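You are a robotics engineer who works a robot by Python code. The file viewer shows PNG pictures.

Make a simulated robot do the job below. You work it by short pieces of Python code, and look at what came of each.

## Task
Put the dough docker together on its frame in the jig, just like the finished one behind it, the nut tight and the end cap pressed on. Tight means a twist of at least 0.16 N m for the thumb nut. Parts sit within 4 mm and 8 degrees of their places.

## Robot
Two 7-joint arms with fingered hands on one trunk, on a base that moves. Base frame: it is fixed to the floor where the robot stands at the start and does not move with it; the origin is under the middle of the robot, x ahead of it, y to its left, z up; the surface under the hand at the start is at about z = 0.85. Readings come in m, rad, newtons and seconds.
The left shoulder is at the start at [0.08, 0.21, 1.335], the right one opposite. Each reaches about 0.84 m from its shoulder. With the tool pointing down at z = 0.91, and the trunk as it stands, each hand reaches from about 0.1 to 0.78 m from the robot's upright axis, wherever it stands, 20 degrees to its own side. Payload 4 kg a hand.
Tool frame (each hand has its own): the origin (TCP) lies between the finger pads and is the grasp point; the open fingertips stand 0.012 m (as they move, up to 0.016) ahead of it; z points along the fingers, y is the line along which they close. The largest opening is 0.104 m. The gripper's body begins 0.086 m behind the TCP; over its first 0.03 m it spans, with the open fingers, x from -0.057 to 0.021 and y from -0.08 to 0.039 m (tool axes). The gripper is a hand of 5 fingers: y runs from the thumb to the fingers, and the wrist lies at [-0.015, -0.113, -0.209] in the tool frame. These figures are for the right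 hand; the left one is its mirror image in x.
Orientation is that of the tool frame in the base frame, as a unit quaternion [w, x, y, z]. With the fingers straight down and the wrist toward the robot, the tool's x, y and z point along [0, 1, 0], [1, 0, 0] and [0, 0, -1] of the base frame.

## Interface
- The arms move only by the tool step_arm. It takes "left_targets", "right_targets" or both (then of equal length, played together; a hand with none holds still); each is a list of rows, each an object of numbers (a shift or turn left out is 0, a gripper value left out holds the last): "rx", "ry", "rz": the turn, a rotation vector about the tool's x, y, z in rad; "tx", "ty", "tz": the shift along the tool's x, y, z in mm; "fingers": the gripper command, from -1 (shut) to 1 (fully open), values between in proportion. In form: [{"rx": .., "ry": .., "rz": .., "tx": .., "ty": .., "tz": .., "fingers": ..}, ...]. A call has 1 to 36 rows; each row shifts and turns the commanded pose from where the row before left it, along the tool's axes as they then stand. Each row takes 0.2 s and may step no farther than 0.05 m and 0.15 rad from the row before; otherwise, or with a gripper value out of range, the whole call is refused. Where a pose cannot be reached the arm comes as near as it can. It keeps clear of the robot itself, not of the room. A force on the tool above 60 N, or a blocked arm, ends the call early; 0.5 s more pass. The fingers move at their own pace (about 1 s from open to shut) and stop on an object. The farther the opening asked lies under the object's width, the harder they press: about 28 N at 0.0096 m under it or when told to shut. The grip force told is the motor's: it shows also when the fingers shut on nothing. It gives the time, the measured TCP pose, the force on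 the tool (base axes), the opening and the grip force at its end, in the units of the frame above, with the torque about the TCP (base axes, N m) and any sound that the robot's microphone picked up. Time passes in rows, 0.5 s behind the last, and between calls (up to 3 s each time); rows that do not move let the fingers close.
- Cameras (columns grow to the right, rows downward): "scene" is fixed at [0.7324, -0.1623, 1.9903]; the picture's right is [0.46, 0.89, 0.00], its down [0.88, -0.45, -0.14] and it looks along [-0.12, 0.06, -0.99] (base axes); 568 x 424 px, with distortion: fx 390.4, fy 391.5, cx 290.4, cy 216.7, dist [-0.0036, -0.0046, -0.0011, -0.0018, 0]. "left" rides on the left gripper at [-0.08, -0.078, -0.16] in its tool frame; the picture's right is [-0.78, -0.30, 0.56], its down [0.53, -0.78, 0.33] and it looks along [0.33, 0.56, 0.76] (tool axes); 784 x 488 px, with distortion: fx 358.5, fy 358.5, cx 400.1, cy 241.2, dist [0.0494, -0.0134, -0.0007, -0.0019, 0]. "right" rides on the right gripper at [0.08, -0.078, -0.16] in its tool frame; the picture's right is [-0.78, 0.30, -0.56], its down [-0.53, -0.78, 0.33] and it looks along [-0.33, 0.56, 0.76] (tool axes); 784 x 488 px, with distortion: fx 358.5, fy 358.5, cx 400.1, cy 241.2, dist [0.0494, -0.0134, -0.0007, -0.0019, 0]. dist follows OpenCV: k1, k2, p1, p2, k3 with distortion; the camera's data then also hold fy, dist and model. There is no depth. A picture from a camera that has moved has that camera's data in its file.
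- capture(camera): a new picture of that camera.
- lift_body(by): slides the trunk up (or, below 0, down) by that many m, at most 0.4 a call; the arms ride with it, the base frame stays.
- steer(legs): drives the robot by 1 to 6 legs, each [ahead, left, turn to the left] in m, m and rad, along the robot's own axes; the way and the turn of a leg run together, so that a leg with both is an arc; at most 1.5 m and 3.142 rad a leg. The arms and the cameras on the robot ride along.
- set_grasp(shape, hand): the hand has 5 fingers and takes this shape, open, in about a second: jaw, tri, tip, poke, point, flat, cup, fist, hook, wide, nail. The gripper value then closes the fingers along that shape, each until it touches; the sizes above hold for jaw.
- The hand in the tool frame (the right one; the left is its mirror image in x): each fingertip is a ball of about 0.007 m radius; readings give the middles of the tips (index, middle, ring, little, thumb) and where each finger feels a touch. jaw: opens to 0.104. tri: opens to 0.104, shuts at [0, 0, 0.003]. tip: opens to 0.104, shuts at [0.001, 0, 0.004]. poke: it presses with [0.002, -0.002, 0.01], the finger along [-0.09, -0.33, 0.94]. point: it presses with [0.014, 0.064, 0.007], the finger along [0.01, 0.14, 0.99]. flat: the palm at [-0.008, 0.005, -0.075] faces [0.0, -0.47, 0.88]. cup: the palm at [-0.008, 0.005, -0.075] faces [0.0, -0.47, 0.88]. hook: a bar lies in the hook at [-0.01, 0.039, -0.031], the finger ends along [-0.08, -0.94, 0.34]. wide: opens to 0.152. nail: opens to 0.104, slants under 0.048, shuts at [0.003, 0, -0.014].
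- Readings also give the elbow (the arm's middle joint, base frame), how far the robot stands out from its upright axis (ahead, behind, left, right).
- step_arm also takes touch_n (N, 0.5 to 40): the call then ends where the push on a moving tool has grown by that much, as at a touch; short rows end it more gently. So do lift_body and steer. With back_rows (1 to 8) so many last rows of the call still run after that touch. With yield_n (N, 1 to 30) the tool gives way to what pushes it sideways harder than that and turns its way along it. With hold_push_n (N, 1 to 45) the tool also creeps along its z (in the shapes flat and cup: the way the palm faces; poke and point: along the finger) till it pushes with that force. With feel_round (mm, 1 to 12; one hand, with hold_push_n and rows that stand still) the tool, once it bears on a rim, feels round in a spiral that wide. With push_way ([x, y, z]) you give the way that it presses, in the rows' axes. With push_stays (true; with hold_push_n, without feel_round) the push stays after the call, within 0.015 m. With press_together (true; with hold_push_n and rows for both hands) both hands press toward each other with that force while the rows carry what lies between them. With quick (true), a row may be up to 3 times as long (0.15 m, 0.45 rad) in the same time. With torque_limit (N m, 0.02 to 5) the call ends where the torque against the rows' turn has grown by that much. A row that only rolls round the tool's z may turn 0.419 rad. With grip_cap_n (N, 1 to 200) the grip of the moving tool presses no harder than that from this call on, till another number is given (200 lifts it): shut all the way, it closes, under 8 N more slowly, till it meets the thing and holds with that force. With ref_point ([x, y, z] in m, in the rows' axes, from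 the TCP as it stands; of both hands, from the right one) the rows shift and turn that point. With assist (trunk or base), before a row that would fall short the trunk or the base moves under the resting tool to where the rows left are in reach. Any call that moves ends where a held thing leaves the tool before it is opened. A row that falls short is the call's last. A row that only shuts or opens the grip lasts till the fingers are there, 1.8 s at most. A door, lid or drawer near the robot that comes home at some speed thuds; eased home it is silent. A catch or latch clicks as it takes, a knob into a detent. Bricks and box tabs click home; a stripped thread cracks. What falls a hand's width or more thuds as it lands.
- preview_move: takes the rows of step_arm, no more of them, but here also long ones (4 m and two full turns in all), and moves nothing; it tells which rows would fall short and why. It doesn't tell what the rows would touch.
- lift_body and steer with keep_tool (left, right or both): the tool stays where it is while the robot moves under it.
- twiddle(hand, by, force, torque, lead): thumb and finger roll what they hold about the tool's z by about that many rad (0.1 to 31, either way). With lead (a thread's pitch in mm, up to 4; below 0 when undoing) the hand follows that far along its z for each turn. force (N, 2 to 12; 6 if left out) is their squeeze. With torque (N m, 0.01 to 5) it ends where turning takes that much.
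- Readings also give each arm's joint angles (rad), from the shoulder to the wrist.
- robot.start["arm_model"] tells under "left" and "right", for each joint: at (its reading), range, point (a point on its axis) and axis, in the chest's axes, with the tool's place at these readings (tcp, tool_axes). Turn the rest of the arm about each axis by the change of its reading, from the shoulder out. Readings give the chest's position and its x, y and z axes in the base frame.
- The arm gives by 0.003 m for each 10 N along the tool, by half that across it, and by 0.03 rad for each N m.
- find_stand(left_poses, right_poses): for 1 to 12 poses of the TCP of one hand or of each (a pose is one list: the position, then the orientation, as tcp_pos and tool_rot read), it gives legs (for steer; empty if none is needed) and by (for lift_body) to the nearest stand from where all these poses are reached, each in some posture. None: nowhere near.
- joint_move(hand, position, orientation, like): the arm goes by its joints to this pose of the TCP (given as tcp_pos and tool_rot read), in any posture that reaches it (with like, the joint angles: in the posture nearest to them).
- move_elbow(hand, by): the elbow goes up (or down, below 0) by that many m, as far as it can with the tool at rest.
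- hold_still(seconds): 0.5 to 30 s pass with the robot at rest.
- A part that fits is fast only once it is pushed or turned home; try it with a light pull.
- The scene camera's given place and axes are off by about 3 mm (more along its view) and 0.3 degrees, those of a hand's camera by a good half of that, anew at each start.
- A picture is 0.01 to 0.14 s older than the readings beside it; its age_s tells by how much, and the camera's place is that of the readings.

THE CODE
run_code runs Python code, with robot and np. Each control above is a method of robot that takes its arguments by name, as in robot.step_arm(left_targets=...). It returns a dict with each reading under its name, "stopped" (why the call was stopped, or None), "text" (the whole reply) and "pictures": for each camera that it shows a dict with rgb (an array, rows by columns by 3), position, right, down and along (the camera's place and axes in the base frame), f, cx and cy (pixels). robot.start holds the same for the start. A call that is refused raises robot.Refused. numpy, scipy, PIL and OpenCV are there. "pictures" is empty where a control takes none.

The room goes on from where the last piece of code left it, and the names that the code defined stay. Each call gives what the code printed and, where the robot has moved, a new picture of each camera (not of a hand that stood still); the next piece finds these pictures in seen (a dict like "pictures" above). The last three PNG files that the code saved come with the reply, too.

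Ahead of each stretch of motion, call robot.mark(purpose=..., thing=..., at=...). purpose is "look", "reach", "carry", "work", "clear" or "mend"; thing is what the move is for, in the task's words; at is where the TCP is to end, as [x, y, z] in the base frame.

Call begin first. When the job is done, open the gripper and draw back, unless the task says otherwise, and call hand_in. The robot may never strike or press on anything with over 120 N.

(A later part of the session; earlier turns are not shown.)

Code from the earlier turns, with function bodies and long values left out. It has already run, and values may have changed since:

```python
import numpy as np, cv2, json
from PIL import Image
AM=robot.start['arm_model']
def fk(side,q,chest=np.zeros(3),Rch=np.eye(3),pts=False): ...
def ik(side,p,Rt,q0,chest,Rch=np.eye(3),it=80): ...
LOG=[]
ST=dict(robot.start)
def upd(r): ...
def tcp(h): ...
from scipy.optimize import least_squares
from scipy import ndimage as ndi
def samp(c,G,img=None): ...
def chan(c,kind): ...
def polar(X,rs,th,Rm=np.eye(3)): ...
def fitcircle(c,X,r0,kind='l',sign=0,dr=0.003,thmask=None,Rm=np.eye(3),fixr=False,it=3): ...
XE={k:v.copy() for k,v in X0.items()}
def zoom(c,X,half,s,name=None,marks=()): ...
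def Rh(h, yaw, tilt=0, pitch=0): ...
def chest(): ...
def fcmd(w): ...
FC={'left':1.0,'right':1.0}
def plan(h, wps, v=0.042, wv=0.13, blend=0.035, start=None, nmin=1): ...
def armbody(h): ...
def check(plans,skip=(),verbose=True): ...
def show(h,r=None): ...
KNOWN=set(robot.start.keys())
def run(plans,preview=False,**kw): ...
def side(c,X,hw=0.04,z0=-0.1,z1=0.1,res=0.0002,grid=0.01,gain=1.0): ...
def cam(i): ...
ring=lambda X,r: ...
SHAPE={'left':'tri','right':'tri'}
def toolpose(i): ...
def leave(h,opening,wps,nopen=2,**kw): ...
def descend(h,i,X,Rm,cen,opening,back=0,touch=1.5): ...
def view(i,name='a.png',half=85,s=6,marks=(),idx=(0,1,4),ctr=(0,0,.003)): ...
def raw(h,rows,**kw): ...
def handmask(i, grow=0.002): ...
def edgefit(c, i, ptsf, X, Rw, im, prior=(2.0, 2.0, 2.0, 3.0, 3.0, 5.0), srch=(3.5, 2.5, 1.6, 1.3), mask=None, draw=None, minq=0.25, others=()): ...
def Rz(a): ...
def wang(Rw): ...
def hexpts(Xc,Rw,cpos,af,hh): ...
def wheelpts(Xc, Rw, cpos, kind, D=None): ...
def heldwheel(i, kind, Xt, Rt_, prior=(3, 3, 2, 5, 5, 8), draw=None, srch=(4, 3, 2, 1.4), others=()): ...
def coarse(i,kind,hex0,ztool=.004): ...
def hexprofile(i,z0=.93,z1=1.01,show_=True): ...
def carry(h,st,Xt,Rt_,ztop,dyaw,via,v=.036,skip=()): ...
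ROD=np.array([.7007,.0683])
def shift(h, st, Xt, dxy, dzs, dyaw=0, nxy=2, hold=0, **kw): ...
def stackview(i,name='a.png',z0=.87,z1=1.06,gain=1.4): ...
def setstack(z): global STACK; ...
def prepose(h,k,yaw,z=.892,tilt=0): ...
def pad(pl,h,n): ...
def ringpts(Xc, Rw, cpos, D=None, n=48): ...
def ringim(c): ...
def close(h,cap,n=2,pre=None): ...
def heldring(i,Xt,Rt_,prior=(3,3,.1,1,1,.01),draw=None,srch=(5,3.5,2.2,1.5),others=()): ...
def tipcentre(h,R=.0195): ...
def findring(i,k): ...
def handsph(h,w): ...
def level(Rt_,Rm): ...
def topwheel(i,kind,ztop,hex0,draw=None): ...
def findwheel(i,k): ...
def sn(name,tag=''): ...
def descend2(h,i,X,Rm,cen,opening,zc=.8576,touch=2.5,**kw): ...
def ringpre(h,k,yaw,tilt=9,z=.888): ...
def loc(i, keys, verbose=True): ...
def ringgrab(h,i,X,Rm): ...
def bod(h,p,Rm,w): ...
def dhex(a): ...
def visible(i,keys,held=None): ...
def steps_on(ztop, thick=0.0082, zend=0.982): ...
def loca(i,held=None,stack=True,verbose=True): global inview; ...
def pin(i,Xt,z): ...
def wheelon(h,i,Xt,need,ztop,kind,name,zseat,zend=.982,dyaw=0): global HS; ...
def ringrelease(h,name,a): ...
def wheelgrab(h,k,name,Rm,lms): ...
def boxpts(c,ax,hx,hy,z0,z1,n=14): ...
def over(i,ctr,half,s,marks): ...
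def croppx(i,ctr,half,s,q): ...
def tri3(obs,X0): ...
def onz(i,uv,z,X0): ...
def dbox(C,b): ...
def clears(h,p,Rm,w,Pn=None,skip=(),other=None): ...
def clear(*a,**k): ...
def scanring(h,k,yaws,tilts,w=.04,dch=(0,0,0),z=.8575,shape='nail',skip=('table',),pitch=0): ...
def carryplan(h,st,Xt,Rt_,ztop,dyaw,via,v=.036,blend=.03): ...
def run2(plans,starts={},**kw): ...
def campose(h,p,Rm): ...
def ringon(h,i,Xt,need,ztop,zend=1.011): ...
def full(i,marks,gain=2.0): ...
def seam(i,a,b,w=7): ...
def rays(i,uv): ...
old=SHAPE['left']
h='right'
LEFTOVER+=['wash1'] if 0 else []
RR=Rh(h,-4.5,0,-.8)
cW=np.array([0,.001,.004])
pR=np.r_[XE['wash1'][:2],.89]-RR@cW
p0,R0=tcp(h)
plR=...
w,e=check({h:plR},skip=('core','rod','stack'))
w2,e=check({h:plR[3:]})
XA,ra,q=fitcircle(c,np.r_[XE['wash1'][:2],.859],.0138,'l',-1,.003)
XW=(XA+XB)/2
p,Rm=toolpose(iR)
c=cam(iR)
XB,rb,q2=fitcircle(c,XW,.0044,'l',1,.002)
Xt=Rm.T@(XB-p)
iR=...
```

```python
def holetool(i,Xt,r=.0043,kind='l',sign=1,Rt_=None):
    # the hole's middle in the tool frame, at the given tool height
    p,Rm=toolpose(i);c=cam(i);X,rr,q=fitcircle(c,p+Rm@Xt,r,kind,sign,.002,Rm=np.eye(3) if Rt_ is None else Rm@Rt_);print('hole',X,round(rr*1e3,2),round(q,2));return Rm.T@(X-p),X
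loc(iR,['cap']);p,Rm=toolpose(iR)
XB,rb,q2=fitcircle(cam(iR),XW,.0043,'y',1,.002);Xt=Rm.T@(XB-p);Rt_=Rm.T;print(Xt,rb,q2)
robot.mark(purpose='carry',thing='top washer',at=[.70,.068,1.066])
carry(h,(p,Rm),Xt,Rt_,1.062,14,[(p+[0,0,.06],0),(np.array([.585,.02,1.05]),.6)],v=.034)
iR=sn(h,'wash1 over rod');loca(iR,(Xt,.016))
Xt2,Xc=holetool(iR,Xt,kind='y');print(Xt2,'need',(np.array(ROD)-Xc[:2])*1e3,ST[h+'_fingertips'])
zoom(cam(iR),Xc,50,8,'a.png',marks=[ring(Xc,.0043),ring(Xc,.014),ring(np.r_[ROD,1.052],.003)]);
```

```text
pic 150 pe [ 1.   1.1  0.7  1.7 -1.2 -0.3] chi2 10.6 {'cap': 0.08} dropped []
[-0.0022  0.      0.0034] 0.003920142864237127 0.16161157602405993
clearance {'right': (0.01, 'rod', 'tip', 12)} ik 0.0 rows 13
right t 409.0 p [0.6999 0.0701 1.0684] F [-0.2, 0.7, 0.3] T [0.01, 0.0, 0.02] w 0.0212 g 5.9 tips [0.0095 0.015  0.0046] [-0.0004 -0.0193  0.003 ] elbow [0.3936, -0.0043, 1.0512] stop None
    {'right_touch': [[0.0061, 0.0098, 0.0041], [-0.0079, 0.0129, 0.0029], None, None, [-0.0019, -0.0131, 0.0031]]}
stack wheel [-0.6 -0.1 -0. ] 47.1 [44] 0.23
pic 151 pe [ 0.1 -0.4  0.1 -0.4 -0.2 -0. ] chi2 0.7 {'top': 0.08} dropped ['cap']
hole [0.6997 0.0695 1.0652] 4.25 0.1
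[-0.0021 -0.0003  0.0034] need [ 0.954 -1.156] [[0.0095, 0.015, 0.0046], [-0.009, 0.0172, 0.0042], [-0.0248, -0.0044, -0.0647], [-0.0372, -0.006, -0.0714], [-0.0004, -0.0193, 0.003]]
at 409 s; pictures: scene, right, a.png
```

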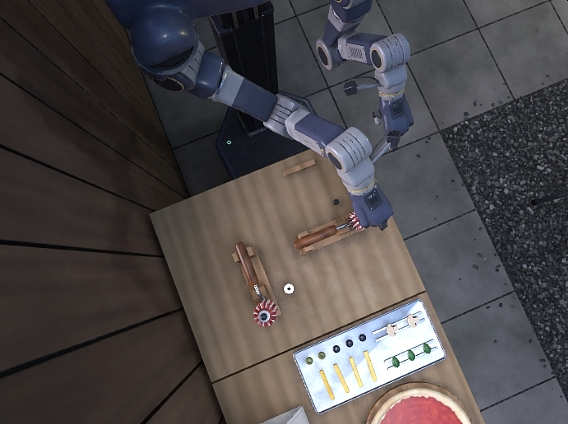

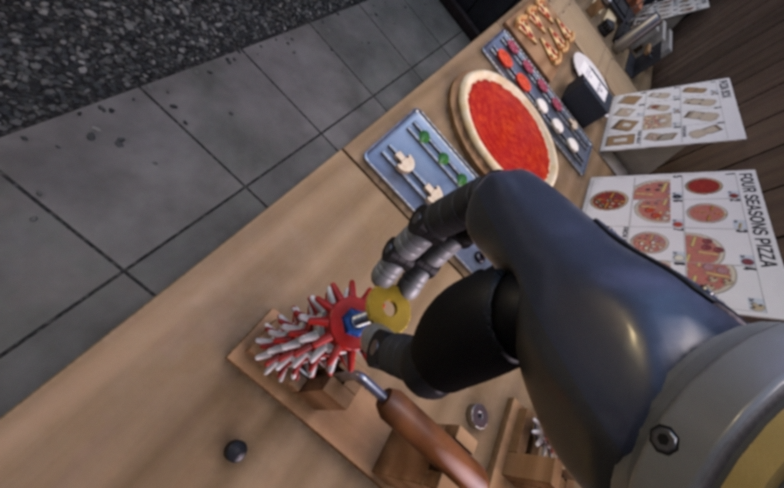

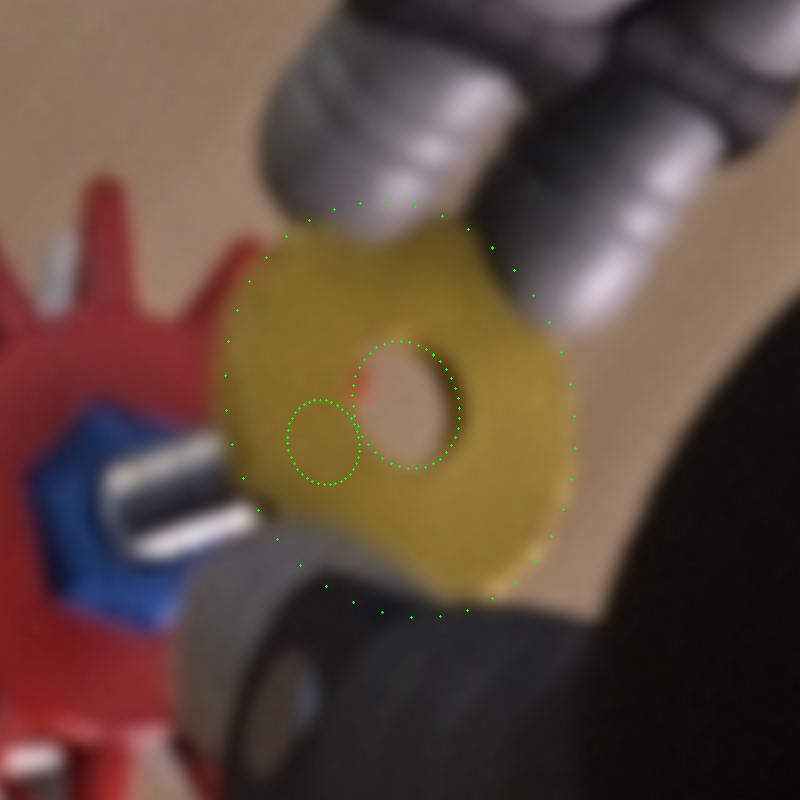

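```python
Xt=Xt2;need=np.array(ROD)-Xc[:2]
shift(h,toolpose(iR),Xt,need*.8,[2,3,2,1],0)
iR=sn(h,'wash1 near rod');loca(iR,(Xt,.016))
Xt2,Xc=holetool(iR,Xt,kind='y');print(Xt2,'need',(np.array(ROD)-Xc[:2])*1e3)
zoom(cam(iR),Xc,40,10,'a.png',marks=[ring(Xc,.0043),ring(np.r_[ROD,1.052],.003)]);
```

```text
right t 410.2 p [0.699  0.0706 1.0595] F [0.4, -0.1, -0.1] T [0.01, 0.0, 0.01] w 0.0192 g 6.2 tips [0.0093 0.014  0.0044] [-0.0015 -0.0185  0.0031] elbow [0.3841, -0.0043, 1.0443] stop None
    {'right_touch': [[0.0061, 0.0104, 0.0038], [-0.0082, 0.0119, 0.0037], None, None, [-0.0023, -0.0126, 0.0032]]}
stack wheel [ 0.2 -0.5 -0. ] 47.5 [42] 0.22
pic 152 pe [-0.3 -0.1 -0.  -0.1  0.4 -0.1] chi2 0.5 {'top': 0.07} dropped ['cap']
hole [0.6993 0.068  1.0565] 4.24 0.1
[-0.0028 -0.0006  0.0034] need [1.3513 0.3096]
at 410 s; pictures: scene, right, a.png
```

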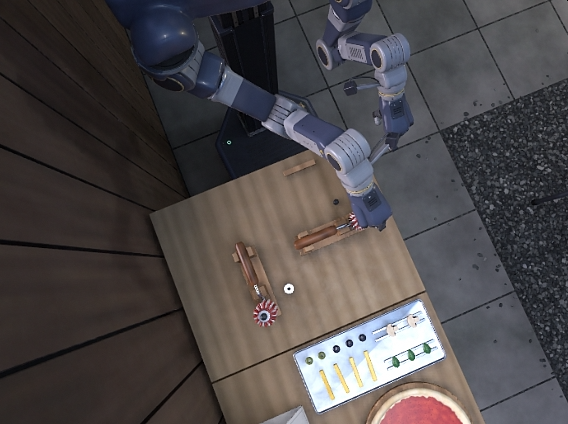

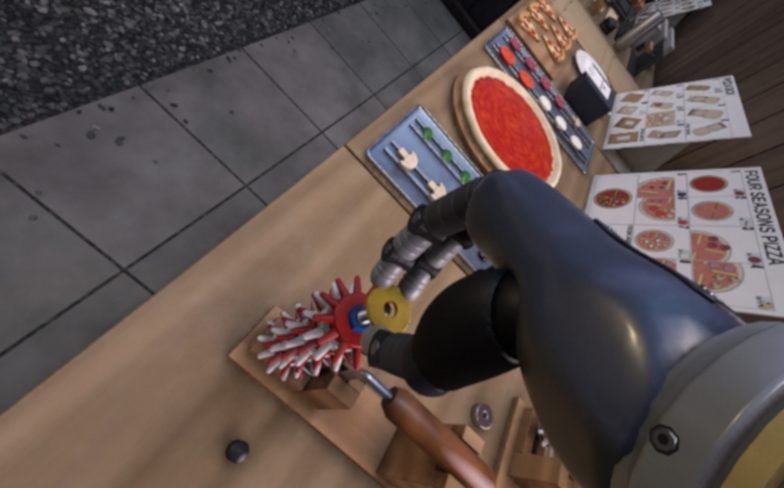

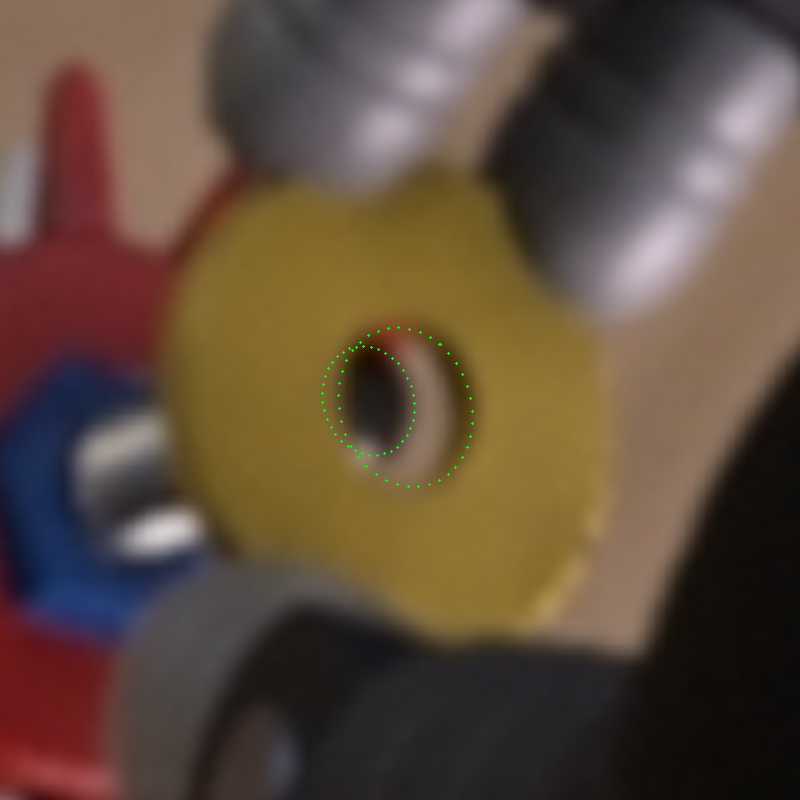

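```python
r=shift(h,toolpose(iR),Xt2,[.0012,.0003],[.2,.8,.8,.8,1,1,1.2,1.5,2,3,4,4,3,2],0,nxy=1,touch_n=2.5)
iR=sn(h,'wash1 on rod');view(iR,'a.png',half=60,s=6,idx=None)
```

```text
right t 413.4 p [0.7008 0.071  1.035 ] F [-0.4, -0.4, 0.7] T [0.02, 0.0, -0.02] w 0.0192 g 5.4 tips [0.0088 0.0144 0.0037] [ 0.0004 -0.0188  0.0037] elbow [0.3758, -0.0127, 1.0309] stop None
    {'right_touch': [[0.0061, 0.0103, 0.0043], [-0.0077, 0.0116, 0.0047], None, None, [-0.0025, -0.0137, 0.0024]]}
at 413 s; pictures: scene, right, a.png
```

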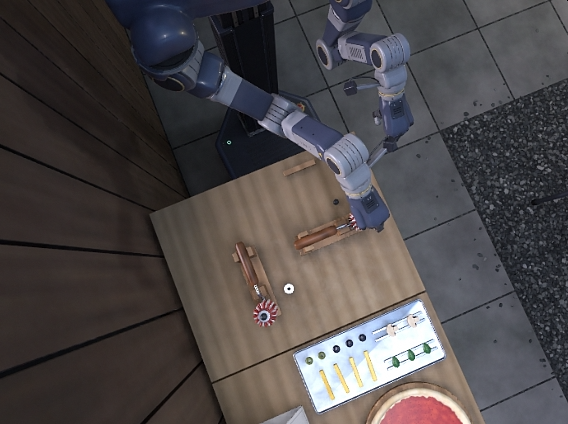

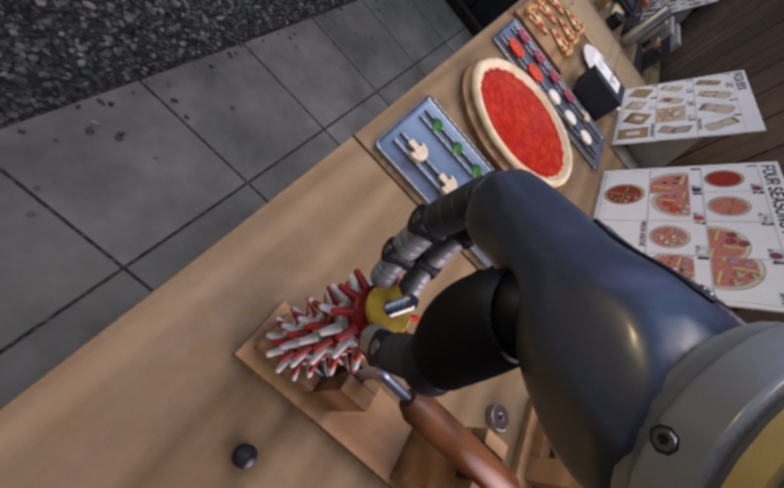

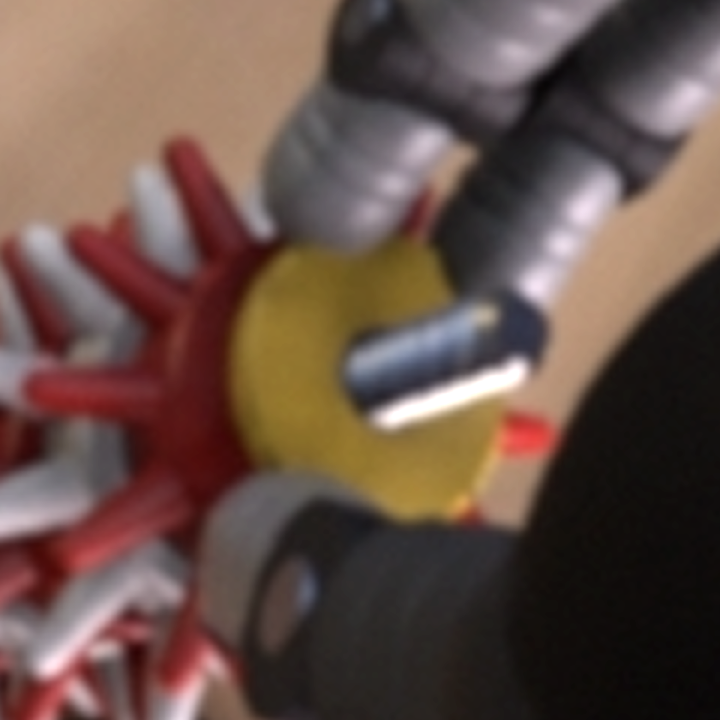

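```python
robot.mark(purpose='clear',thing='top washer',at=[.45,-.25,1.03])
raw(h,[dict(fingers=fcmd(.046))],grip_cap_n=12)
iR=sn(h,'wash1 released');loca(iR,stack=False);c=cam(iR)
view(iR,'a.png',half=60,s=6,idx=None)
Image.fromarray(side(c,np.r_[ROD,1.03],.02,-.025,.028,.00008,.005,1.4)).save('b.png')
for z in(1.025,1.027,1.029):print(z,fitcircle(c,np.r_[ROD,z],.014,'y',-1,.003))
p0,R0=tcp(h);pW=np.array([.45,-.25,1.03]);RW=Rh(h,-5)
plR=plan(h,[(p0+[0,0,.065],R0,.046),(np.array([.60,-.07,1.10]),RW,.05),(pW,RW,.05)],v=.04,blend=.025)
w,e=check({h:plR},skip=('core','rod','stack'));w2,e=check({h:plR[3:]})
```

```text
right t 415.1 p [0.7008 0.0709 1.0352] F [0.7, -0.1, 0.5] T [-0.01, 0.03, -0.01] w 0.0458 g 0.1 tips [0.0085 0.0303 0.0041] [ 0.0001 -0.031   0.0028] elbow [0.3758, -0.0127, 1.0309] stop None
pic 154 pe [ 1.   0.9 -0.1  1.2 -1.2  1.2] chi2 7.6 {'cap': 0.08} dropped []
1.025 (array([0.6999, 0.0677, 1.025 ]), np.float64(0.014559338606948078), np.float64(0.13412687827187558))
1.027 (array([0.6988, 0.0685, 1.027 ]), np.float64(0.01439624774034113), np.float64(0.13092060376366663))
1.029 (array([0.6977, 0.0693, 1.029 ]), np.float64(0.014216310403257494), np.float64(0.11224815322987608))
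clearance {'right': (0.048, 'other cam', 'elbow', 11)} ik 0.0178 rows 14
clearance {'right': (0.048, 'other cam', 'elbow', 8)} ik 0.0178 rows 11
at 415 s; pictures: scene, right, a.png, b.png
```

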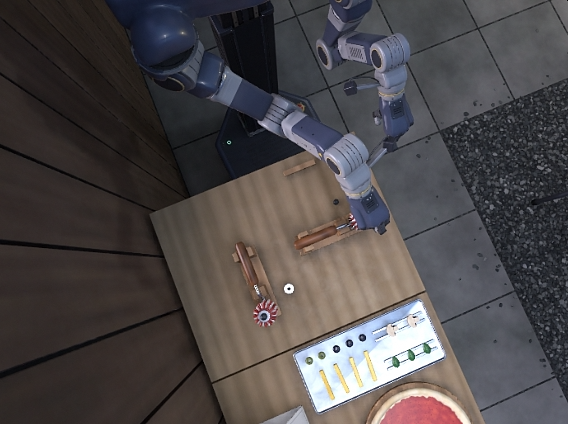

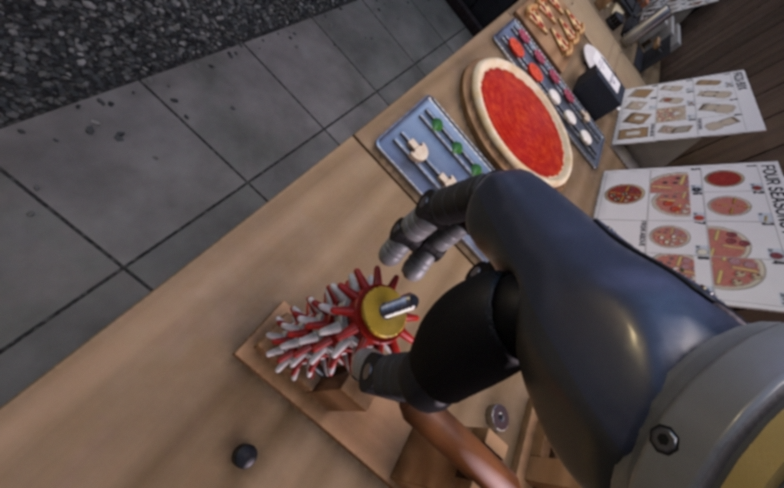

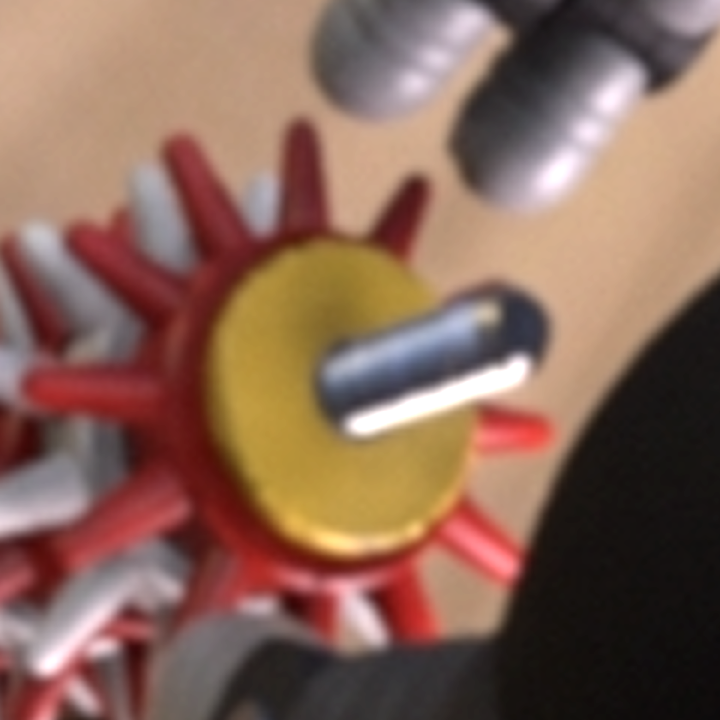

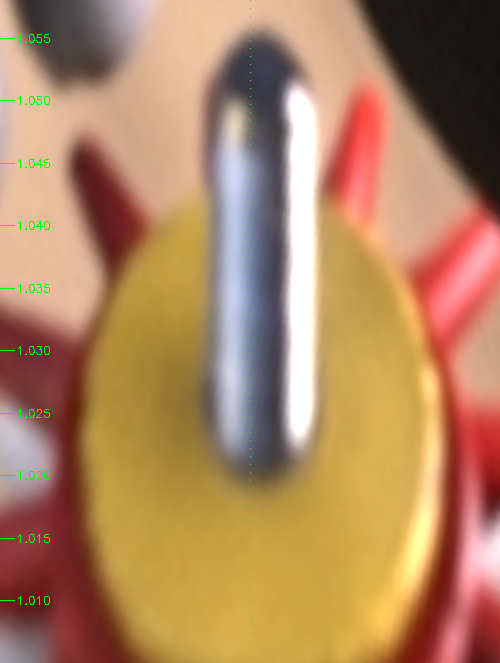

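```python
print(ST['right_joint angles'])
for pW,yw in(([.45,-.25,1.03],-5),([.52,-.26,1.03],5),([.50,-.25,1.0],10)):
    RW=Rh(h,yw);plR=plan(h,[(p0+[0,0,.065],R0,.046),(np.array([.61,-.07,1.10]),RW,.05),(np.array(pW),RW,.05)],v=.04,blend=.025)
    check({h:plR[3:]});run({h:plR},preview=True)
```

```text
[-0.899, 0.845, 0.468, 1.552, -0.517, -1.62, 0.068]
clearance {'right': (0.049, 'other cam', 'elbow', 8)} ik 0.0176 rows 11
right hand would fall short: row 11, 12, 13, 14 (row 11: the arm would meet the robot's body; short by 0.011 m and 0.0 rad; the last pose is in reach with the trunk moved by -0.1 m; with assist the robot looks for a place from which the rows are in reach)
right fingertips at the last pose, as now bent (base frame): [[0.481, -0.243, 1.026], [0.479, -0.26, 1.026], [0.442, -0.274, 1.087], [0.439, -0.285, 1.093], [0.419, -0.246, 1.027]]
clearance {'right': (0.053, 'rod', 'tip', 0)} ik 0.0001 rows 10
every row is in reach
right fingertips at the last pose, as now bent (base frame): [[0.549, -0.248, 1.026], [0.55, -0.265, 1.026], [0.516, -0.285, 1.087], [0.515, -0.297, 1.093], [0.489, -0.262, 1.027]]
clearance {'right': (0.048, 'rod', 'tip', 0)} ik 0.0001 rows 11
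every row is in reach
right fingertips at the last pose, as now bent (base frame): [[0.528, -0.235, 0.996], [0.53, -0.252, 0.996], [0.498, -0.275, 1.057], [0.498, -0.287, 1.063], [0.469, -0.255, 0.997]]
at 415 s; pictures: scene
```

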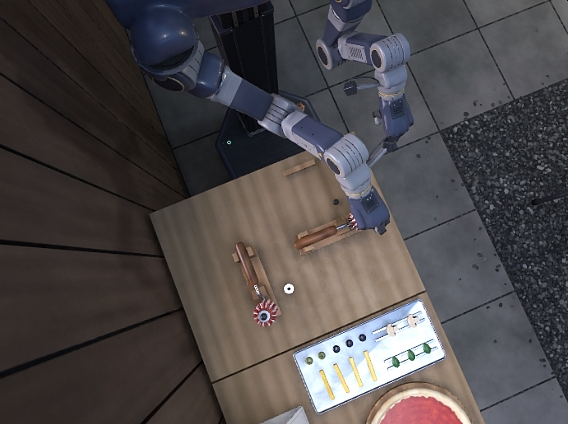

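```python
pW=np.array([.505,-.255,1.0]);RW=Rh(h,7)
plR=plan(h,[(p0+[0,0,.065],R0,.046),(np.array([.61,-.07,1.10]),RW,.05),(pW,RW,.05)],v=.04,blend=.025)
w,e=check({h:plR[3:]});assert w[h][0]>.02 and e<.001
run({h:plR})
iP=sn('right','parked')
robot.mark(purpose='reach',thing='thumb nut',at=[.782,-.1925,.862])
r=upd(robot.steer(legs=[[-.007,-.08,0]]));LOG.append(r);show('left');show('right');print(chest(),{k:v for k,v in r.items() if k not in KNOWN and 'joints allow' not in k})
iL=sn('left','after steer');loc(iL,['cap'])
```

```text
clearance {'right': (0.048, 'rod', 'tip', 0)} ik 0.0001 rows 11
right t 418.6 p [ 0.5055 -0.2545  1.0007] F [0.4, 0.3, 0.1] T [-0.02, 0.03, 0.03] w 0.0495 g 0.1 tips [0.0091 0.032  0.0041] [-0.0016 -0.0328  0.0027] elbow [0.4449, -0.0125, 1.0953] stop None
   off [0.5 0.5 0.7] mm [ 0.05  0.57 -0.03] deg
    {"right joints allow a turn about the tool's z of": [4.538, 0.0]}
left t 420.2 p [0.5197 0.1405 0.9786] F [-0.1, -0.1, -0.6] T [-0.01, -0.01, 0.0] w 0.0449 g 0.0 tips [-0.0003  0.03   -0.0137] [-0.0028 -0.0301 -0.0152] elbow [0.2287, 0.1555, 0.9482] stop None
right t 420.2 p [ 0.4985 -0.335   1.0012] F [0.8, -0.1, 0.5] T [0.01, 0.0, 0.0] w 0.0495 g 0.1 tips [0.0091 0.032  0.0041] [-0.0016 -0.0328  0.0027] elbow [0.4385, -0.093, 1.096] stop None
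(array([ 0.1633, -0.0526,  1.2453]), array([[ 1.    ,  0.0012,  0.0016],
       [-0.0012,  1.    , -0.0002],
       [-0.0016,  0.0002,  1.    ]])) {}
pic 156 pe [ 0.6 -0.  -0.2 -0.1 -1.  -0.1] chi2 1.9 {'cap': 0.06} dropped []
at 420 s; pictures: scene, right, left
```

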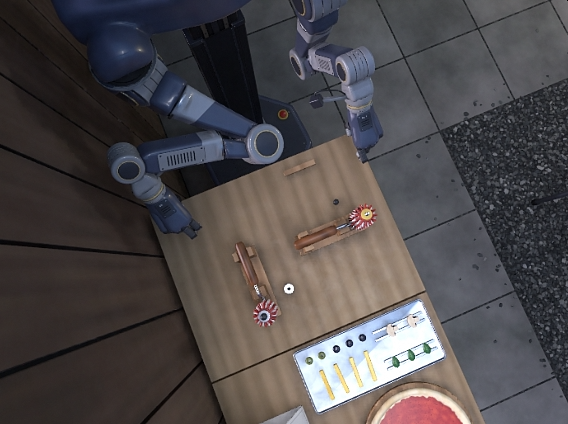

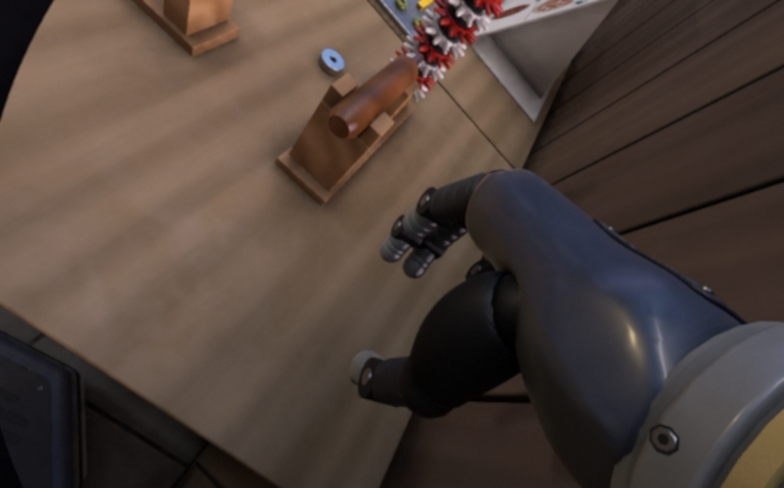

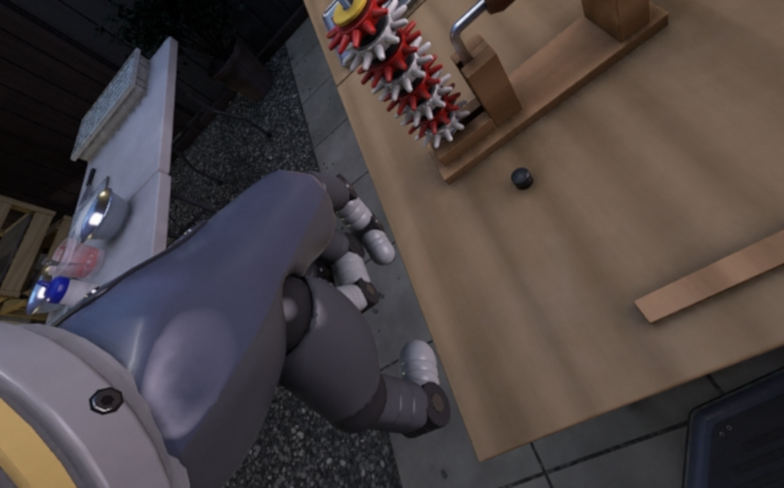

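```python
ch,Rch=chest();setstack(1.027)
print(ST['right_joint angles'],AM['right']['range'])
old=SHAPE['left'];SHAPE['left']='tip'
RL=Rh('left',3,0,0);pN=np.r_[XE['nut'][:2],.8616]
B=armbody('right')
for dz in(0,.1,.2):
    _,Pn,e=bod('left',pN+[0,0,dz],RL,.04);print(dz,Pn[3].round(3),clears('left',pN+[0,0,dz],RL,.04,Pn,('table',),B)[:3])
SHAPE['left']=old
# the right arm's self-motion with the tool at rest
p,Rm=tcp('right');q=np.array(ST['right_joint angles']);q,e,Pn=ik('right',p,Rm,q,ch,Rch)
for sgn in(1,-1):
    qq=q.copy();prev=None
    for k in range(60):
        t,R_,Pn,Ax=fk('right',qq,ch,Rch,True);J=np.r_[np.cross(Ax,t-Pn).T,Ax.T];n=np.linalg.svd(J)[2][-1]
        n*=np.sign(n@prev) if prev is not None else sgn;prev=n
        qq,e,Pn=ik('right',p,Rm,qq+.06*n,ch,Rch)
        if k%5==0:print(sgn,k,qq.round(2),Pn[3].round(3),round(e,4))
print([r['right_joint angles'] for r in LOG if abs(r['time']-270.8)<.1 or abs(r['time']-186.1)<.1])
```

```text
[-0.635, 1.047, 1.578, 2.4, -0.496, -2.016, -1.529] [[-1.8675, 1.8675], [-1.15192, 2.16421], [-2.56563, 2.56563], [0.03491, 2.56563], [-2.86234, 2.86234], [-2.00713, 2.00713], [-3.00197, 3.00197]]
0 [0.449 0.022 1.078] [(-0.008, 'other elbow', 'fore'), (0.024, 'roller', 'hand'), (0.029, 'mblock', 'hand')]
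0.1 [0.46  0.02  1.095] [(-0.007, 'other elbow', 'elbow'), (0.031, 'roller', 'hand'), (0.038, 'rollertop', 'hand')]
0.2 [0.476 0.006 1.139] [(-0.007, 'other elbow', 'elbow'), (0.06, 'roller', 'tip'), (0.061, 'rollertop', 'tip')]
1 0 [-0.64  1.08  1.59  2.38 -0.52 -1.99 -1.55] [ 0.441 -0.088  1.105] 0.0
1 5 [-0.64  1.08  1.59  2.38 -0.52 -1.99 -1.55] [ 0.441 -0.088  1.105] 0.0
1 10 [-0.64  1.08  1.59  2.38 -0.52 -1.99 -1.55] [ 0.441 -0.088  1.105] 0.0
1 15 [-0.64  1.08  1.59  2.38 -0.52 -1.99 -1.55] [ 0.441 -0.088  1.105] 0.0
1 20 [-0.64  1.08  1.59  2.38 -0.52 -1.99 -1.55] [ 0.441 -0.088  1.105] 0.0
1 25 [-0.64  1.08  1.59  2.38 -0.52 -1.99 -1.55] [ 0.441 -0.088  1.105] 0.0
1 30 [-0.64  1.08  1.59  2.38 -0.52 -1.99 -1.55] [ 0.441 -0.088  1.105] 0.0
1 35 [-0.64  1.08  1.59  2.38 -0.52 -1.99 -1.55] [ 0.441 -0.088  1.105] 0.0
1 40 [-0.64  1.08  1.59  2.38 -0.52 -1.99 -1.55] [ 0.441 -0.088  1.105] 0.0
1 45 [-0.64  1.08  1.59  2.38 -0.52 -1.99 -1.55] [ 0.441 -0.088  1.105] 0.0
1 50 [-0.64  1.08  1.59  2.38 -0.52 -1.99 -1.55] [ 0.441 -0.088  1.105] 0.0
1 55 [-0.64  1.08  1.59  2.38 -0.52 -1.99 -1.55] [ 0.441 -0.088  1.105] 0.0
-1 0 [-0.63  1.11  1.6   2.38 -0.55 -1.97 -1.58] [ 0.445 -0.085  1.114] 0.0
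-1 5 [-0.62  1.3   1.67  2.38 -0.67 -1.86 -1.74] [ 0.463 -0.077  1.166] 0.0
-1 10 [-0.6   1.48  1.74  2.38 -0.78 -1.74 -1.89] [ 0.476 -0.077  1.223] 0.0
-1 15 [-0.55  1.67  1.82  2.38 -0.87 -1.59 -2.02] [ 0.483 -0.088  1.282] 0.0
-1 20 [-0.5   1.86  1.91  2.38 -0.94 -1.44 -2.14] [ 0.481 -0.109  1.338] 0.0
-1 25 [-0.42  2.04  2.02  2.38 -1.   -1.28 -2.25] [ 0.473 -0.138  1.389] 0.0
-1 30 [-0.35  2.14  2.1   2.38 -1.02 -1.18 -2.32] [ 0.465 -0.159  1.417] 0.0
-1 35 [-0.35  2.14  2.1   2.38 -1.02 -1.18 -2.32] [ 0.465 -0.159  1.417] 0.0
-1 40 [-0.35  2.14  2.1   2.38 -1.02 -1.18 -2.32] [ 0.465 -0.159  1.417] 0.0
-1 45 [-0.35  2.14  2.1   2.38 -1.02 -1.18 -2.32] [ 0.465 -0.159  1.417] 0.0
-1 50 [-0.35  2.14  2.1   2.38 -1.02 -1.18 -2.32] [ 0.465 -0.159  1.417] 0.0
-1 55 [-0.35  2.14  2.1   2.38 -1.02 -1.18 -2.32] [ 0.465 -0.159  1.417] 0.0
[[0.215, -0.384, 0.682, 2.032, 0.634, -1.182, -0.407], [1.005, 0.216, -0.126, 2.224, 0.51, -1.908, -0.511]]
at 420 s; pictures: none, as the robot has not moved
```

```python
def selfmotion(h,p,Rm,q,n=70):
    out=[];q,e,Pn=ik(h,p,Rm,q,ch,Rch,it=200);print('start',q.round(2),Pn[3].round(3),round(e,4))
    for sgn in(1,-1):
        qq=q.copy();prev=None;L=[]
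        for k in range(n):
            t,R_,Pn,Ax=fk(h,qq,ch,Rch,True);J=np.r_[np.cross(Ax,t-Pn).T,Ax.T];v=np.linalg.svd(J)[2][-1]
            v*=np.sign(v@prev) if prev is not None else sgn;prev=v
            q2,e,Pn=ik(h,p,Rm,qq+.06*v,ch,Rch)
            if np.abs(q2-qq).max()<.003:break
            qq=q2;L.append((qq.copy(),Pn[3].copy()))
        if L and L[min(3,len(L)-1)][1][2]<ik(h,p,Rm,q,ch,Rch)[2][3][2]:print('  down:',[(tuple(e.round(2)),round(x[5],2)) for x,e in L[::8]+L[-1:]])
def follow(h,pl):
    q=np.array(ST[h+'_joint angles'])
    for p,Rm,f in pl:q,e,Pn=ik(h,p,Rm,q,ch,Rch)
    return q
for pw,pit in(([.50,-.335,.91],0),([.53,-.335,.91],0),([.54,-.335,.92],20),([.55,-.335,.93],35)):
    RW=Rh('right',3,0,pit);print(pw,pit,'z axis',RW[:,2].round(2))
    pl=plan('right',[(np.array(pw),RW,.05)],v=.03);check({'right':pl});selfmotion('right',np.array(pw),RW,follow('right',pl))
```

```text
[0.5, -0.335, 0.91] 0 z axis [ 0.  0. -1.]
clearance {'right': (0.054, 'wall', 'wrist', 0)} ik 0.0002 rows 5
start [-0.85  0.99  2.06  2.27 -0.19 -1.63 -1.56] [ 0.395 -0.057  1.089] 0.0002
  down: [((np.float64(0.39), np.float64(-0.06), np.float64(1.08)), np.float64(-1.64)), ((np.float64(0.32), np.float64(-0.08), np.float64(1.02)), np.float64(-1.67)), ((np.float64(0.26), np.float64(-0.12), np.float64(0.98)), np.float64(-1.64)), ((np.float64(0.22), np.float64(-0.16), np.float64(0.96)), np.float64(-1.61)), ((np.float64(0.2), np.float64(-0.18), np.float64(0.96)), np.float64(-1.59)), ((np.float64(0.2), np.float64(-0.18), np.float64(0.96)), np.float64(-1.59)), ((np.float64(0.2), np.float64(-0.18), np.float64(0.96)), np.float64(-1.59)), ((np.float64(0.2), np.float64(-0.18), np.float64(0.96)), np.float64(-1.59)), ((np.float64(0.2), np.float64(-0.18), np.float64(0.96)), np.float64(-1.59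)), ((np.float64(0.2), np.float64(-0.18), np.float64(0.96)), np.float64(-1.58))]
[0.53, -0.335, 0.91] 0 z axis [ 0.  0. -1.]
clearance {'right': (0.054, 'wall', 'wrist', 0)} ik 0.0001 rows 5
start [-0.84  1.    1.96  2.19 -0.25 -1.57 -1.48] [ 0.396 -0.057  1.089] 0.0001
  down: [((np.float64(0.39), np.float64(-0.06), np.float64(1.08)), np.float64(-1.58)), ((np.float64(0.33), np.float64(-0.09), np.float64(1.02)), np.float64(-1.63)), ((np.float64(0.27), np.float64(-0.14), np.float64(0.97)), np.float64(-1.62)), ((np.float64(0.23), np.float64(-0.19), np.float64(0.95)), np.float64(-1.59)), ((np.float64(0.21), np.float64(-0.22), np.float64(0.95)), np.float64(-1.56)), ((np.float64(0.21), np.float64(-0.22), np.float64(0.95)), np.float64(-1.56)), ((np.float64(0.21), np.float64(-0.22), np.float64(0.95)), np.float64(-1.56)), ((np.float64(0.21), np.float64(-0.22), np.float64(0.95)), np.float64(-1.56)), ((np.float64(0.21), np.float64(-0.22), np.float64(0.95)), np.float64(-1.56)), ((np.float64(0.21), np.float64(-0.22), np.float64(0.95)), np.float64(-1.56))]
[0.54, -0.335, 0.92] 20 z axis [-0.34 -0.02 -0.94]
clearance {'right': (0.044, 'mpost', 'hand', 4)} ik 0.0 rows 5
start [-0.75  0.99  1.58  1.98 -0.75 -1.68 -1.19] [ 0.41  -0.077  1.081] 0.0
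  down: [((np.float64(0.41), np.float64(-0.08), np.float64(1.07)), np.float64(-1.7)), ((np.float64(0.37), np.float64(-0.12), np.float64(1.01)), np.float64(-1.86)), ((np.float64(0.34), np.float64(-0.18), np.float64(0.98)), np.float64(-1.94)), ((np.float64(0.32), np.float64(-0.22), np.float64(0.96)), np.float64(-1.97)), ((np.float64(0.31), np.float64(-0.25), np.float64(0.95)), np.float64(-1.98)), ((np.float64(0.3), np.float64(-0.27), np.float64(0.95)), np.float64(-1.97)), ((np.float64(0.29), np.float64(-0.3), np.float64(0.95)), np.float64(-1.96)), ((np.float64(0.28), np.float64(-0.33), np.float64(0.96)), np.float64(-1.94)), ((np.float64(0.27), np.float64(-0.37), np.float64(0.97)), np.float64(-1.9)), ((np.float64(0.27), np.float64(-0.4), np.float64(0.98)), np.float64(-1.84))]
[0.55, -0.335, 0.93] 35 z axis [-0.57 -0.03 -0.82]
clearance {'right': (0.03, 'mpost', 'hand', 6)} ik 0.0 rows 7
start [-0.62  1.02  1.39  1.73 -1.01 -1.79 -1.04] [ 0.434 -0.097  1.085] 0.0
  down: [((np.float64(0.43), np.float64(-0.1), np.float64(1.08)), np.float64(-1.82)), ((np.float64(0.41), np.float64(-0.14), np.float64(1.03)), np.float64(-1.99)), ((np.float64(0.41), np.float64(-0.14), np.float64(1.03)), np.float64(-1.99))]
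at 420 s; pictures: none, as the robot has not moved
```

```python
robot.mark(purpose='clear',thing='right arm, out of the way to the thumb nut',at=[.52,-.335,.915])
pl=plan('right',[(np.array([.52,-.335,.915]),Rh('right',3,0,-4),.05)],v=.03);w,e=check({'right':pl});assert w['right'][0]>.03
run({'right':pl})
r=upd(robot.move_elbow(hand='right',by=-.14));LOG.append(r);show('right');print(ST['right_joint angles'],r['text'][:300])
ch,Rch=chest();B=armbody('right');old=SHAPE['left'];SHAPE['left']='tip'
for dz in(0,.1,.2):
    _,Pn,e=bod('left',pN+[0,0,dz],RL,.04);print(dz,Pn[3].round(3),clears('left',pN+[0,0,dz],RL,.04,Pn,('table',),B)[:3])
SHAPE['left']=old
```

```text
clearance {'right': (0.054, 'other cam', 'elbow', 4)} ik 0.0 rows 5
right t 421.5 p [ 0.5182 -0.333   0.9151] F [0.3, 0.6, 0.0] T [0.0, -0.01, 0.0] w 0.0495 g 0.0 tips [0.0091 0.032  0.0041] [-0.0016 -0.0328  0.0027] elbow [0.4107, -0.0558, 1.1006] stop None
   off [-1.8  2.   0.1] mm [0.05 0.11 0.  ] deg
    {"right joints allow a turn about the tool's z of": [1.047, -0.524]}
right t 423.2 p [ 0.5184 -0.3348  0.9159] F [-0.6, -0.6, -1.0] T [0.02, 0.0, 0.02] w 0.0495 g 0.0 tips [0.0091 0.032  0.0041] [-0.0016 -0.0328  0.0027] elbow [0.2302, -0.1508, 0.9654] stop None
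[-1.545, 0.333, 2.271, 2.267, 0.272, -1.557, -0.806] time: 423.2
left_tcp_pos: [0.5201, 0.1407, 0.9795]
left_tool_rot: [0.001, 0.737, 0.676, 0.001]
left_ft_force: [0.3, -0.3, 0.1]
left_ft_torque: [-0.03, 0.03, 0.01]
left_width: 0.0449
left_grip_force: 0.0
left_shape: nail
left_fingertips: [[-0.0003, 0.03, -0.0137], [0.009, -0.0044, -0.0468], [0.0248, 
0 [0.45  0.023 1.078] [(0.024, 'roller', 'hand'), (0.029, 'mblock', 'hand'), (0.034, 'handle', 'hand')]
0.1 [0.461 0.021 1.095] [(0.031, 'roller', 'hand'), (0.038, 'rollertop', 'hand'), (0.046, 'mcap', 'hand')]
0.2 [0.477 0.007 1.138] [(0.06, 'roller', 'tip'), (0.061, 'rollertop', 'tip'), (0.063, 'mcap', 'tip')]
at 423 s; pictures: scene, right
```

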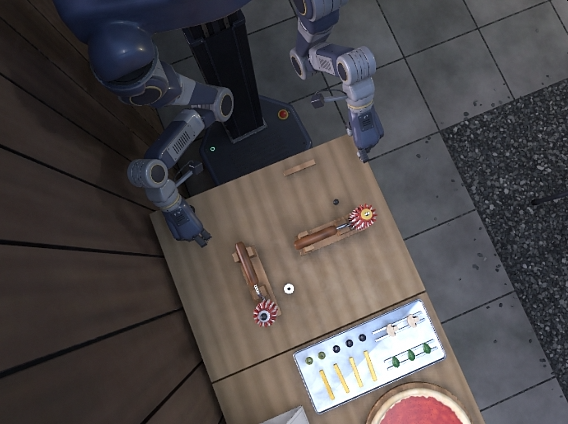

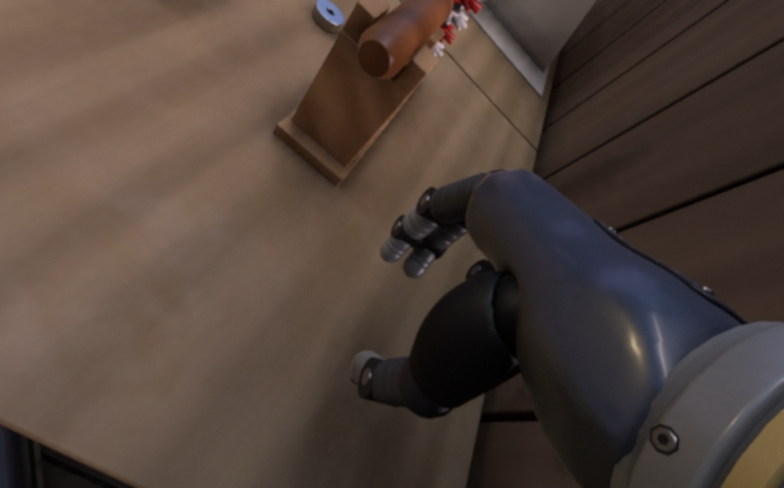

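```python
h='left'
robot.mark(purpose='reach',thing='thumb nut',at=[.782,-.1925,.862])
upd(robot.set_grasp(shape='tip',hand=h));SHAPE[h]='tip';FC[h]=1
RL=Rh(h,3,0,0);cT=np.array([-.0005,0,.0035]);pL=np.r_[XE['nut'][:2],.898]-RL@cT
plL=plan(h,[(np.array([.585,.0,1.045]),RL,.06),(np.array([.765,-.175,1.04]),RL,.042),(pL+[0,0,.06],RL,.042),(pL,RL,.042)],v=.036,blend=.03)
w,e=check({h:plL});assert w[h][0]>.018 and e<.001
run({h:plL+plan(h,[(pL-[0,0,.042],RL,.042)],start=(pL,RL),v=.02)},preview=True)
run({h:plL},grip_cap_n=12)
iL=sn(h,'nut pre');loc(iL,['o1','o2','o3']);c=cam(iL)
XA,ra,q=fitcircle(c,XE['nut'],.0143,'l',0,.003);print(XA,ra,q)
XB,rb,q2=fitcircle(c,XA,.004,'l',1,.002);print(XB,rb,q2)
p,Rm=toolpose(iL);print('cen now',p+Rm@cT,ST[h+'_fingertips'])
zoom(c,XA,50,8,'a.png',marks=[ring(XA,ra),ring(XB,rb),ring(XB-[0,0,.0112],ra)]);
```

```text
clearance {'left': (0.025, 'roller', 'hand', 16)} ik 0.0002 rows 18
every row is in reach
left fingertips at the last pose, as now bent (base frame): [[0.838, -0.19, 0.857], [0.778, -0.184, 0.907], [0.774, -0.168, 0.915], [0.772, -0.157, 0.922], [0.724, -0.197, 0.858]]
left t 428.4 p [ 0.7809 -0.1921  0.9026] F [-0.6, 0.1, 0.1] T [-0.02, 0.01, -0.01] w 0.0425 g 0.1 tips [-0.0003  0.0271  0.004 ] [-0.0006 -0.0286  0.0026] elbow [0.4271, -0.0031, 1.0698] stop None
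   off [-1.2 -0.1  1.1] mm [ 0.17 -0.16  0.24] deg
    {"left joints allow a turn about the tool's z of": [1.396, -0.349]}
pic 157 pe [ 0.   0.1  0.1  0.1 -0.2  0.1] chi2 1.1 {'o2': 0.14, 'o3': 0.13} dropped ['o1']
[ 0.7822 -0.192   0.8612] 0.013934315187434316 0.13854841855460545
[ 0.7824 -0.1918  0.8612] 0.004428868227165172 0.1554748404504553
cen now [ 0.7804 -0.1935  0.8995] [[-0.0003, 0.0271, 0.004], [0.009, -0.0044, -0.0468], [0.0256, -0.0072, -0.056], [0.0363, -0.0079, -0.0625], [-0.0006, -0.0286, 0.0026]]
at 428 s; pictures: scene, left, a.png
```

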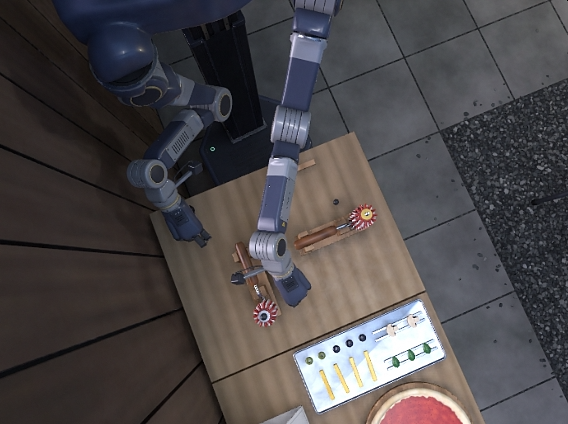

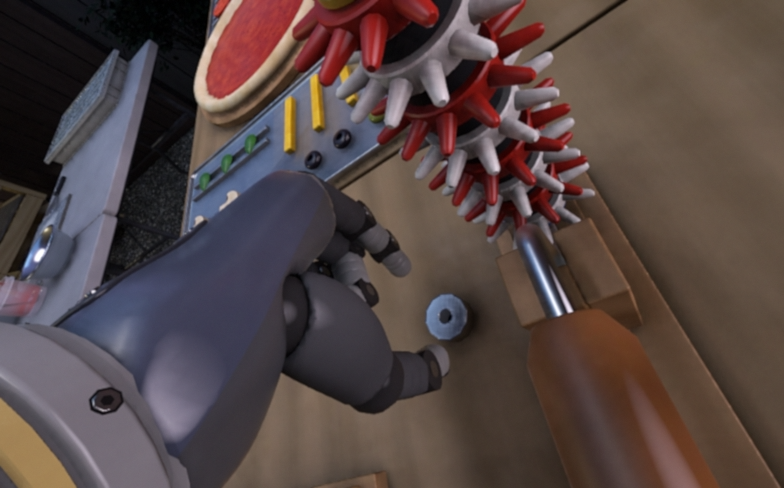

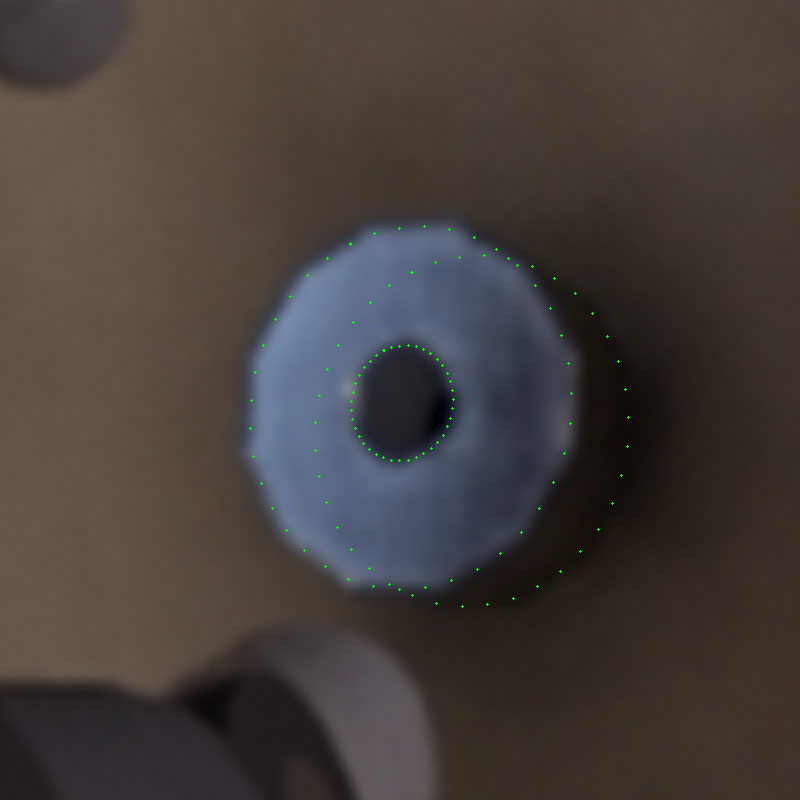

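```python
def nutphase(c,X,im=None,mask=None):
    th=np.radians(np.arange(0,360,1.));rs=np.arange(.012,.0165,.00005);I=samp(c,polar(np.array(X),rs,th,np.eye(3)),chan(c,'b') if im is None else im)
    g=-ndi.gaussian_filter1d(I,6,axis=0,order=1,mode='nearest');rr=rs[g.argmax(0)];w=np.sqrt(np.maximum(g.max(0),0))
    A=np.c_[np.ones(360),np.cos(th),np.sin(th),np.cos(12*th),np.sin(12*th)]
    o=least_squares(lambda x:(A@x-rr*1e3)*w/w.mean(),[14,0,0,0,0],loss='cauchy',f_scale=.2).x
    return o[:3].round(2),np.hypot(o[3],o[4]).round(3),(np.degrees(np.arctan2(o[4],o[3]))/12)%30
print(nutphase(c,XA),nutphase(cam(110),XE['nut']),nutphase(cam(109),XE['nut']))
```

```text
(array([14.24,  0.19,  0.07]), np.float64(0.174), np.float64(21.351888850230278)) (array([14.07,  0.54,  0.15]), np.float64(0.15), np.float64(22.108946416090546)) (array([14.32,  0.56,  0.05]), np.float64(0.118), np.float64(23.740315213168))
at 428 s; pictures: none, as the robot has not moved
```

```python
RL=Rh(h,6.5,0,0);XN=(XA+XB)/2
r=descend(h,iL,XN+[-.0004,0,0],RL,cT,.042,back=.8)
iL=sn(h,'nut at');loc(iL,['o2','o3']);p,Rm=toolpose(iL);c=cam(iL)
XB,rb,q2=fitcircle(c,XN,.0044,'l',1,.002);Xt=Rm.T@(XB-p);print('nut in tool',Xt,rb,q2,ST[h+'_fingertips'])
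view(iL,'b.png',half=60,s=5,idx=(0,4))
if abs(Xt[0]+.0005)<.0016 and abs(Xt[1])<.004 and tcp(h)[0][2]<.8645:
    close(h,7,n=3)
    iL=sn(h,'nut gripped');view(iL,'a.png',half=60,s=6,idx=(0,4))
```

```text
left t 432.1 p [ 0.7833 -0.1908  0.8635] F [-1.1, 1.0, 0.8] T [-0.01, 0.01, 0.02] w 0.0425 g 0.1 tips [-0.0003  0.0271  0.004 ] [-0.0006 -0.0286  0.0026] elbow [0.4295, -0.0053, 1.0748] stop None
    {'a touch in row 10; it went on from row 15': ''}
pic 158 pe [-0.4 -0.6 -0.4 -0.9  0.5  0.5] chi2 6.1 {'o2': 0.21, 'o3': 0.26} dropped []
nut in tool [ 0.0002 -0.0011  0.0021] 0.0043787599636815975 0.10035145042754048 [[-0.0003, 0.0271, 0.004], [0.009, -0.0044, -0.0468], [0.0256, -0.0072, -0.056], [0.0363, -0.0079, -0.0625], [-0.0006, -0.0286, 0.0026]]
left t 434.3 p [ 0.7835 -0.1897  0.8629] F [-1.1, 0.5, 0.4] T [0.01, 0.0, 0.01] w 0.0242 g 6.7 tips [-0.0001  0.0189  0.0034] [-0.0009 -0.0185  0.0026] elbow [0.4302, 0.0009, 1.0717] stop None
    {'left_touch': [[0.0001, 0.0156, 0.0043], None, None, None, [-0.0003, -0.0126, 0.0027]]}
[[-0.0001, 0.0189, 0.0034], [0.009, -0.0042, -0.0574]] [-0.0009, -0.0185, 0.0026]
at 434 s; pictures: scene, left, b.png, a.png
```

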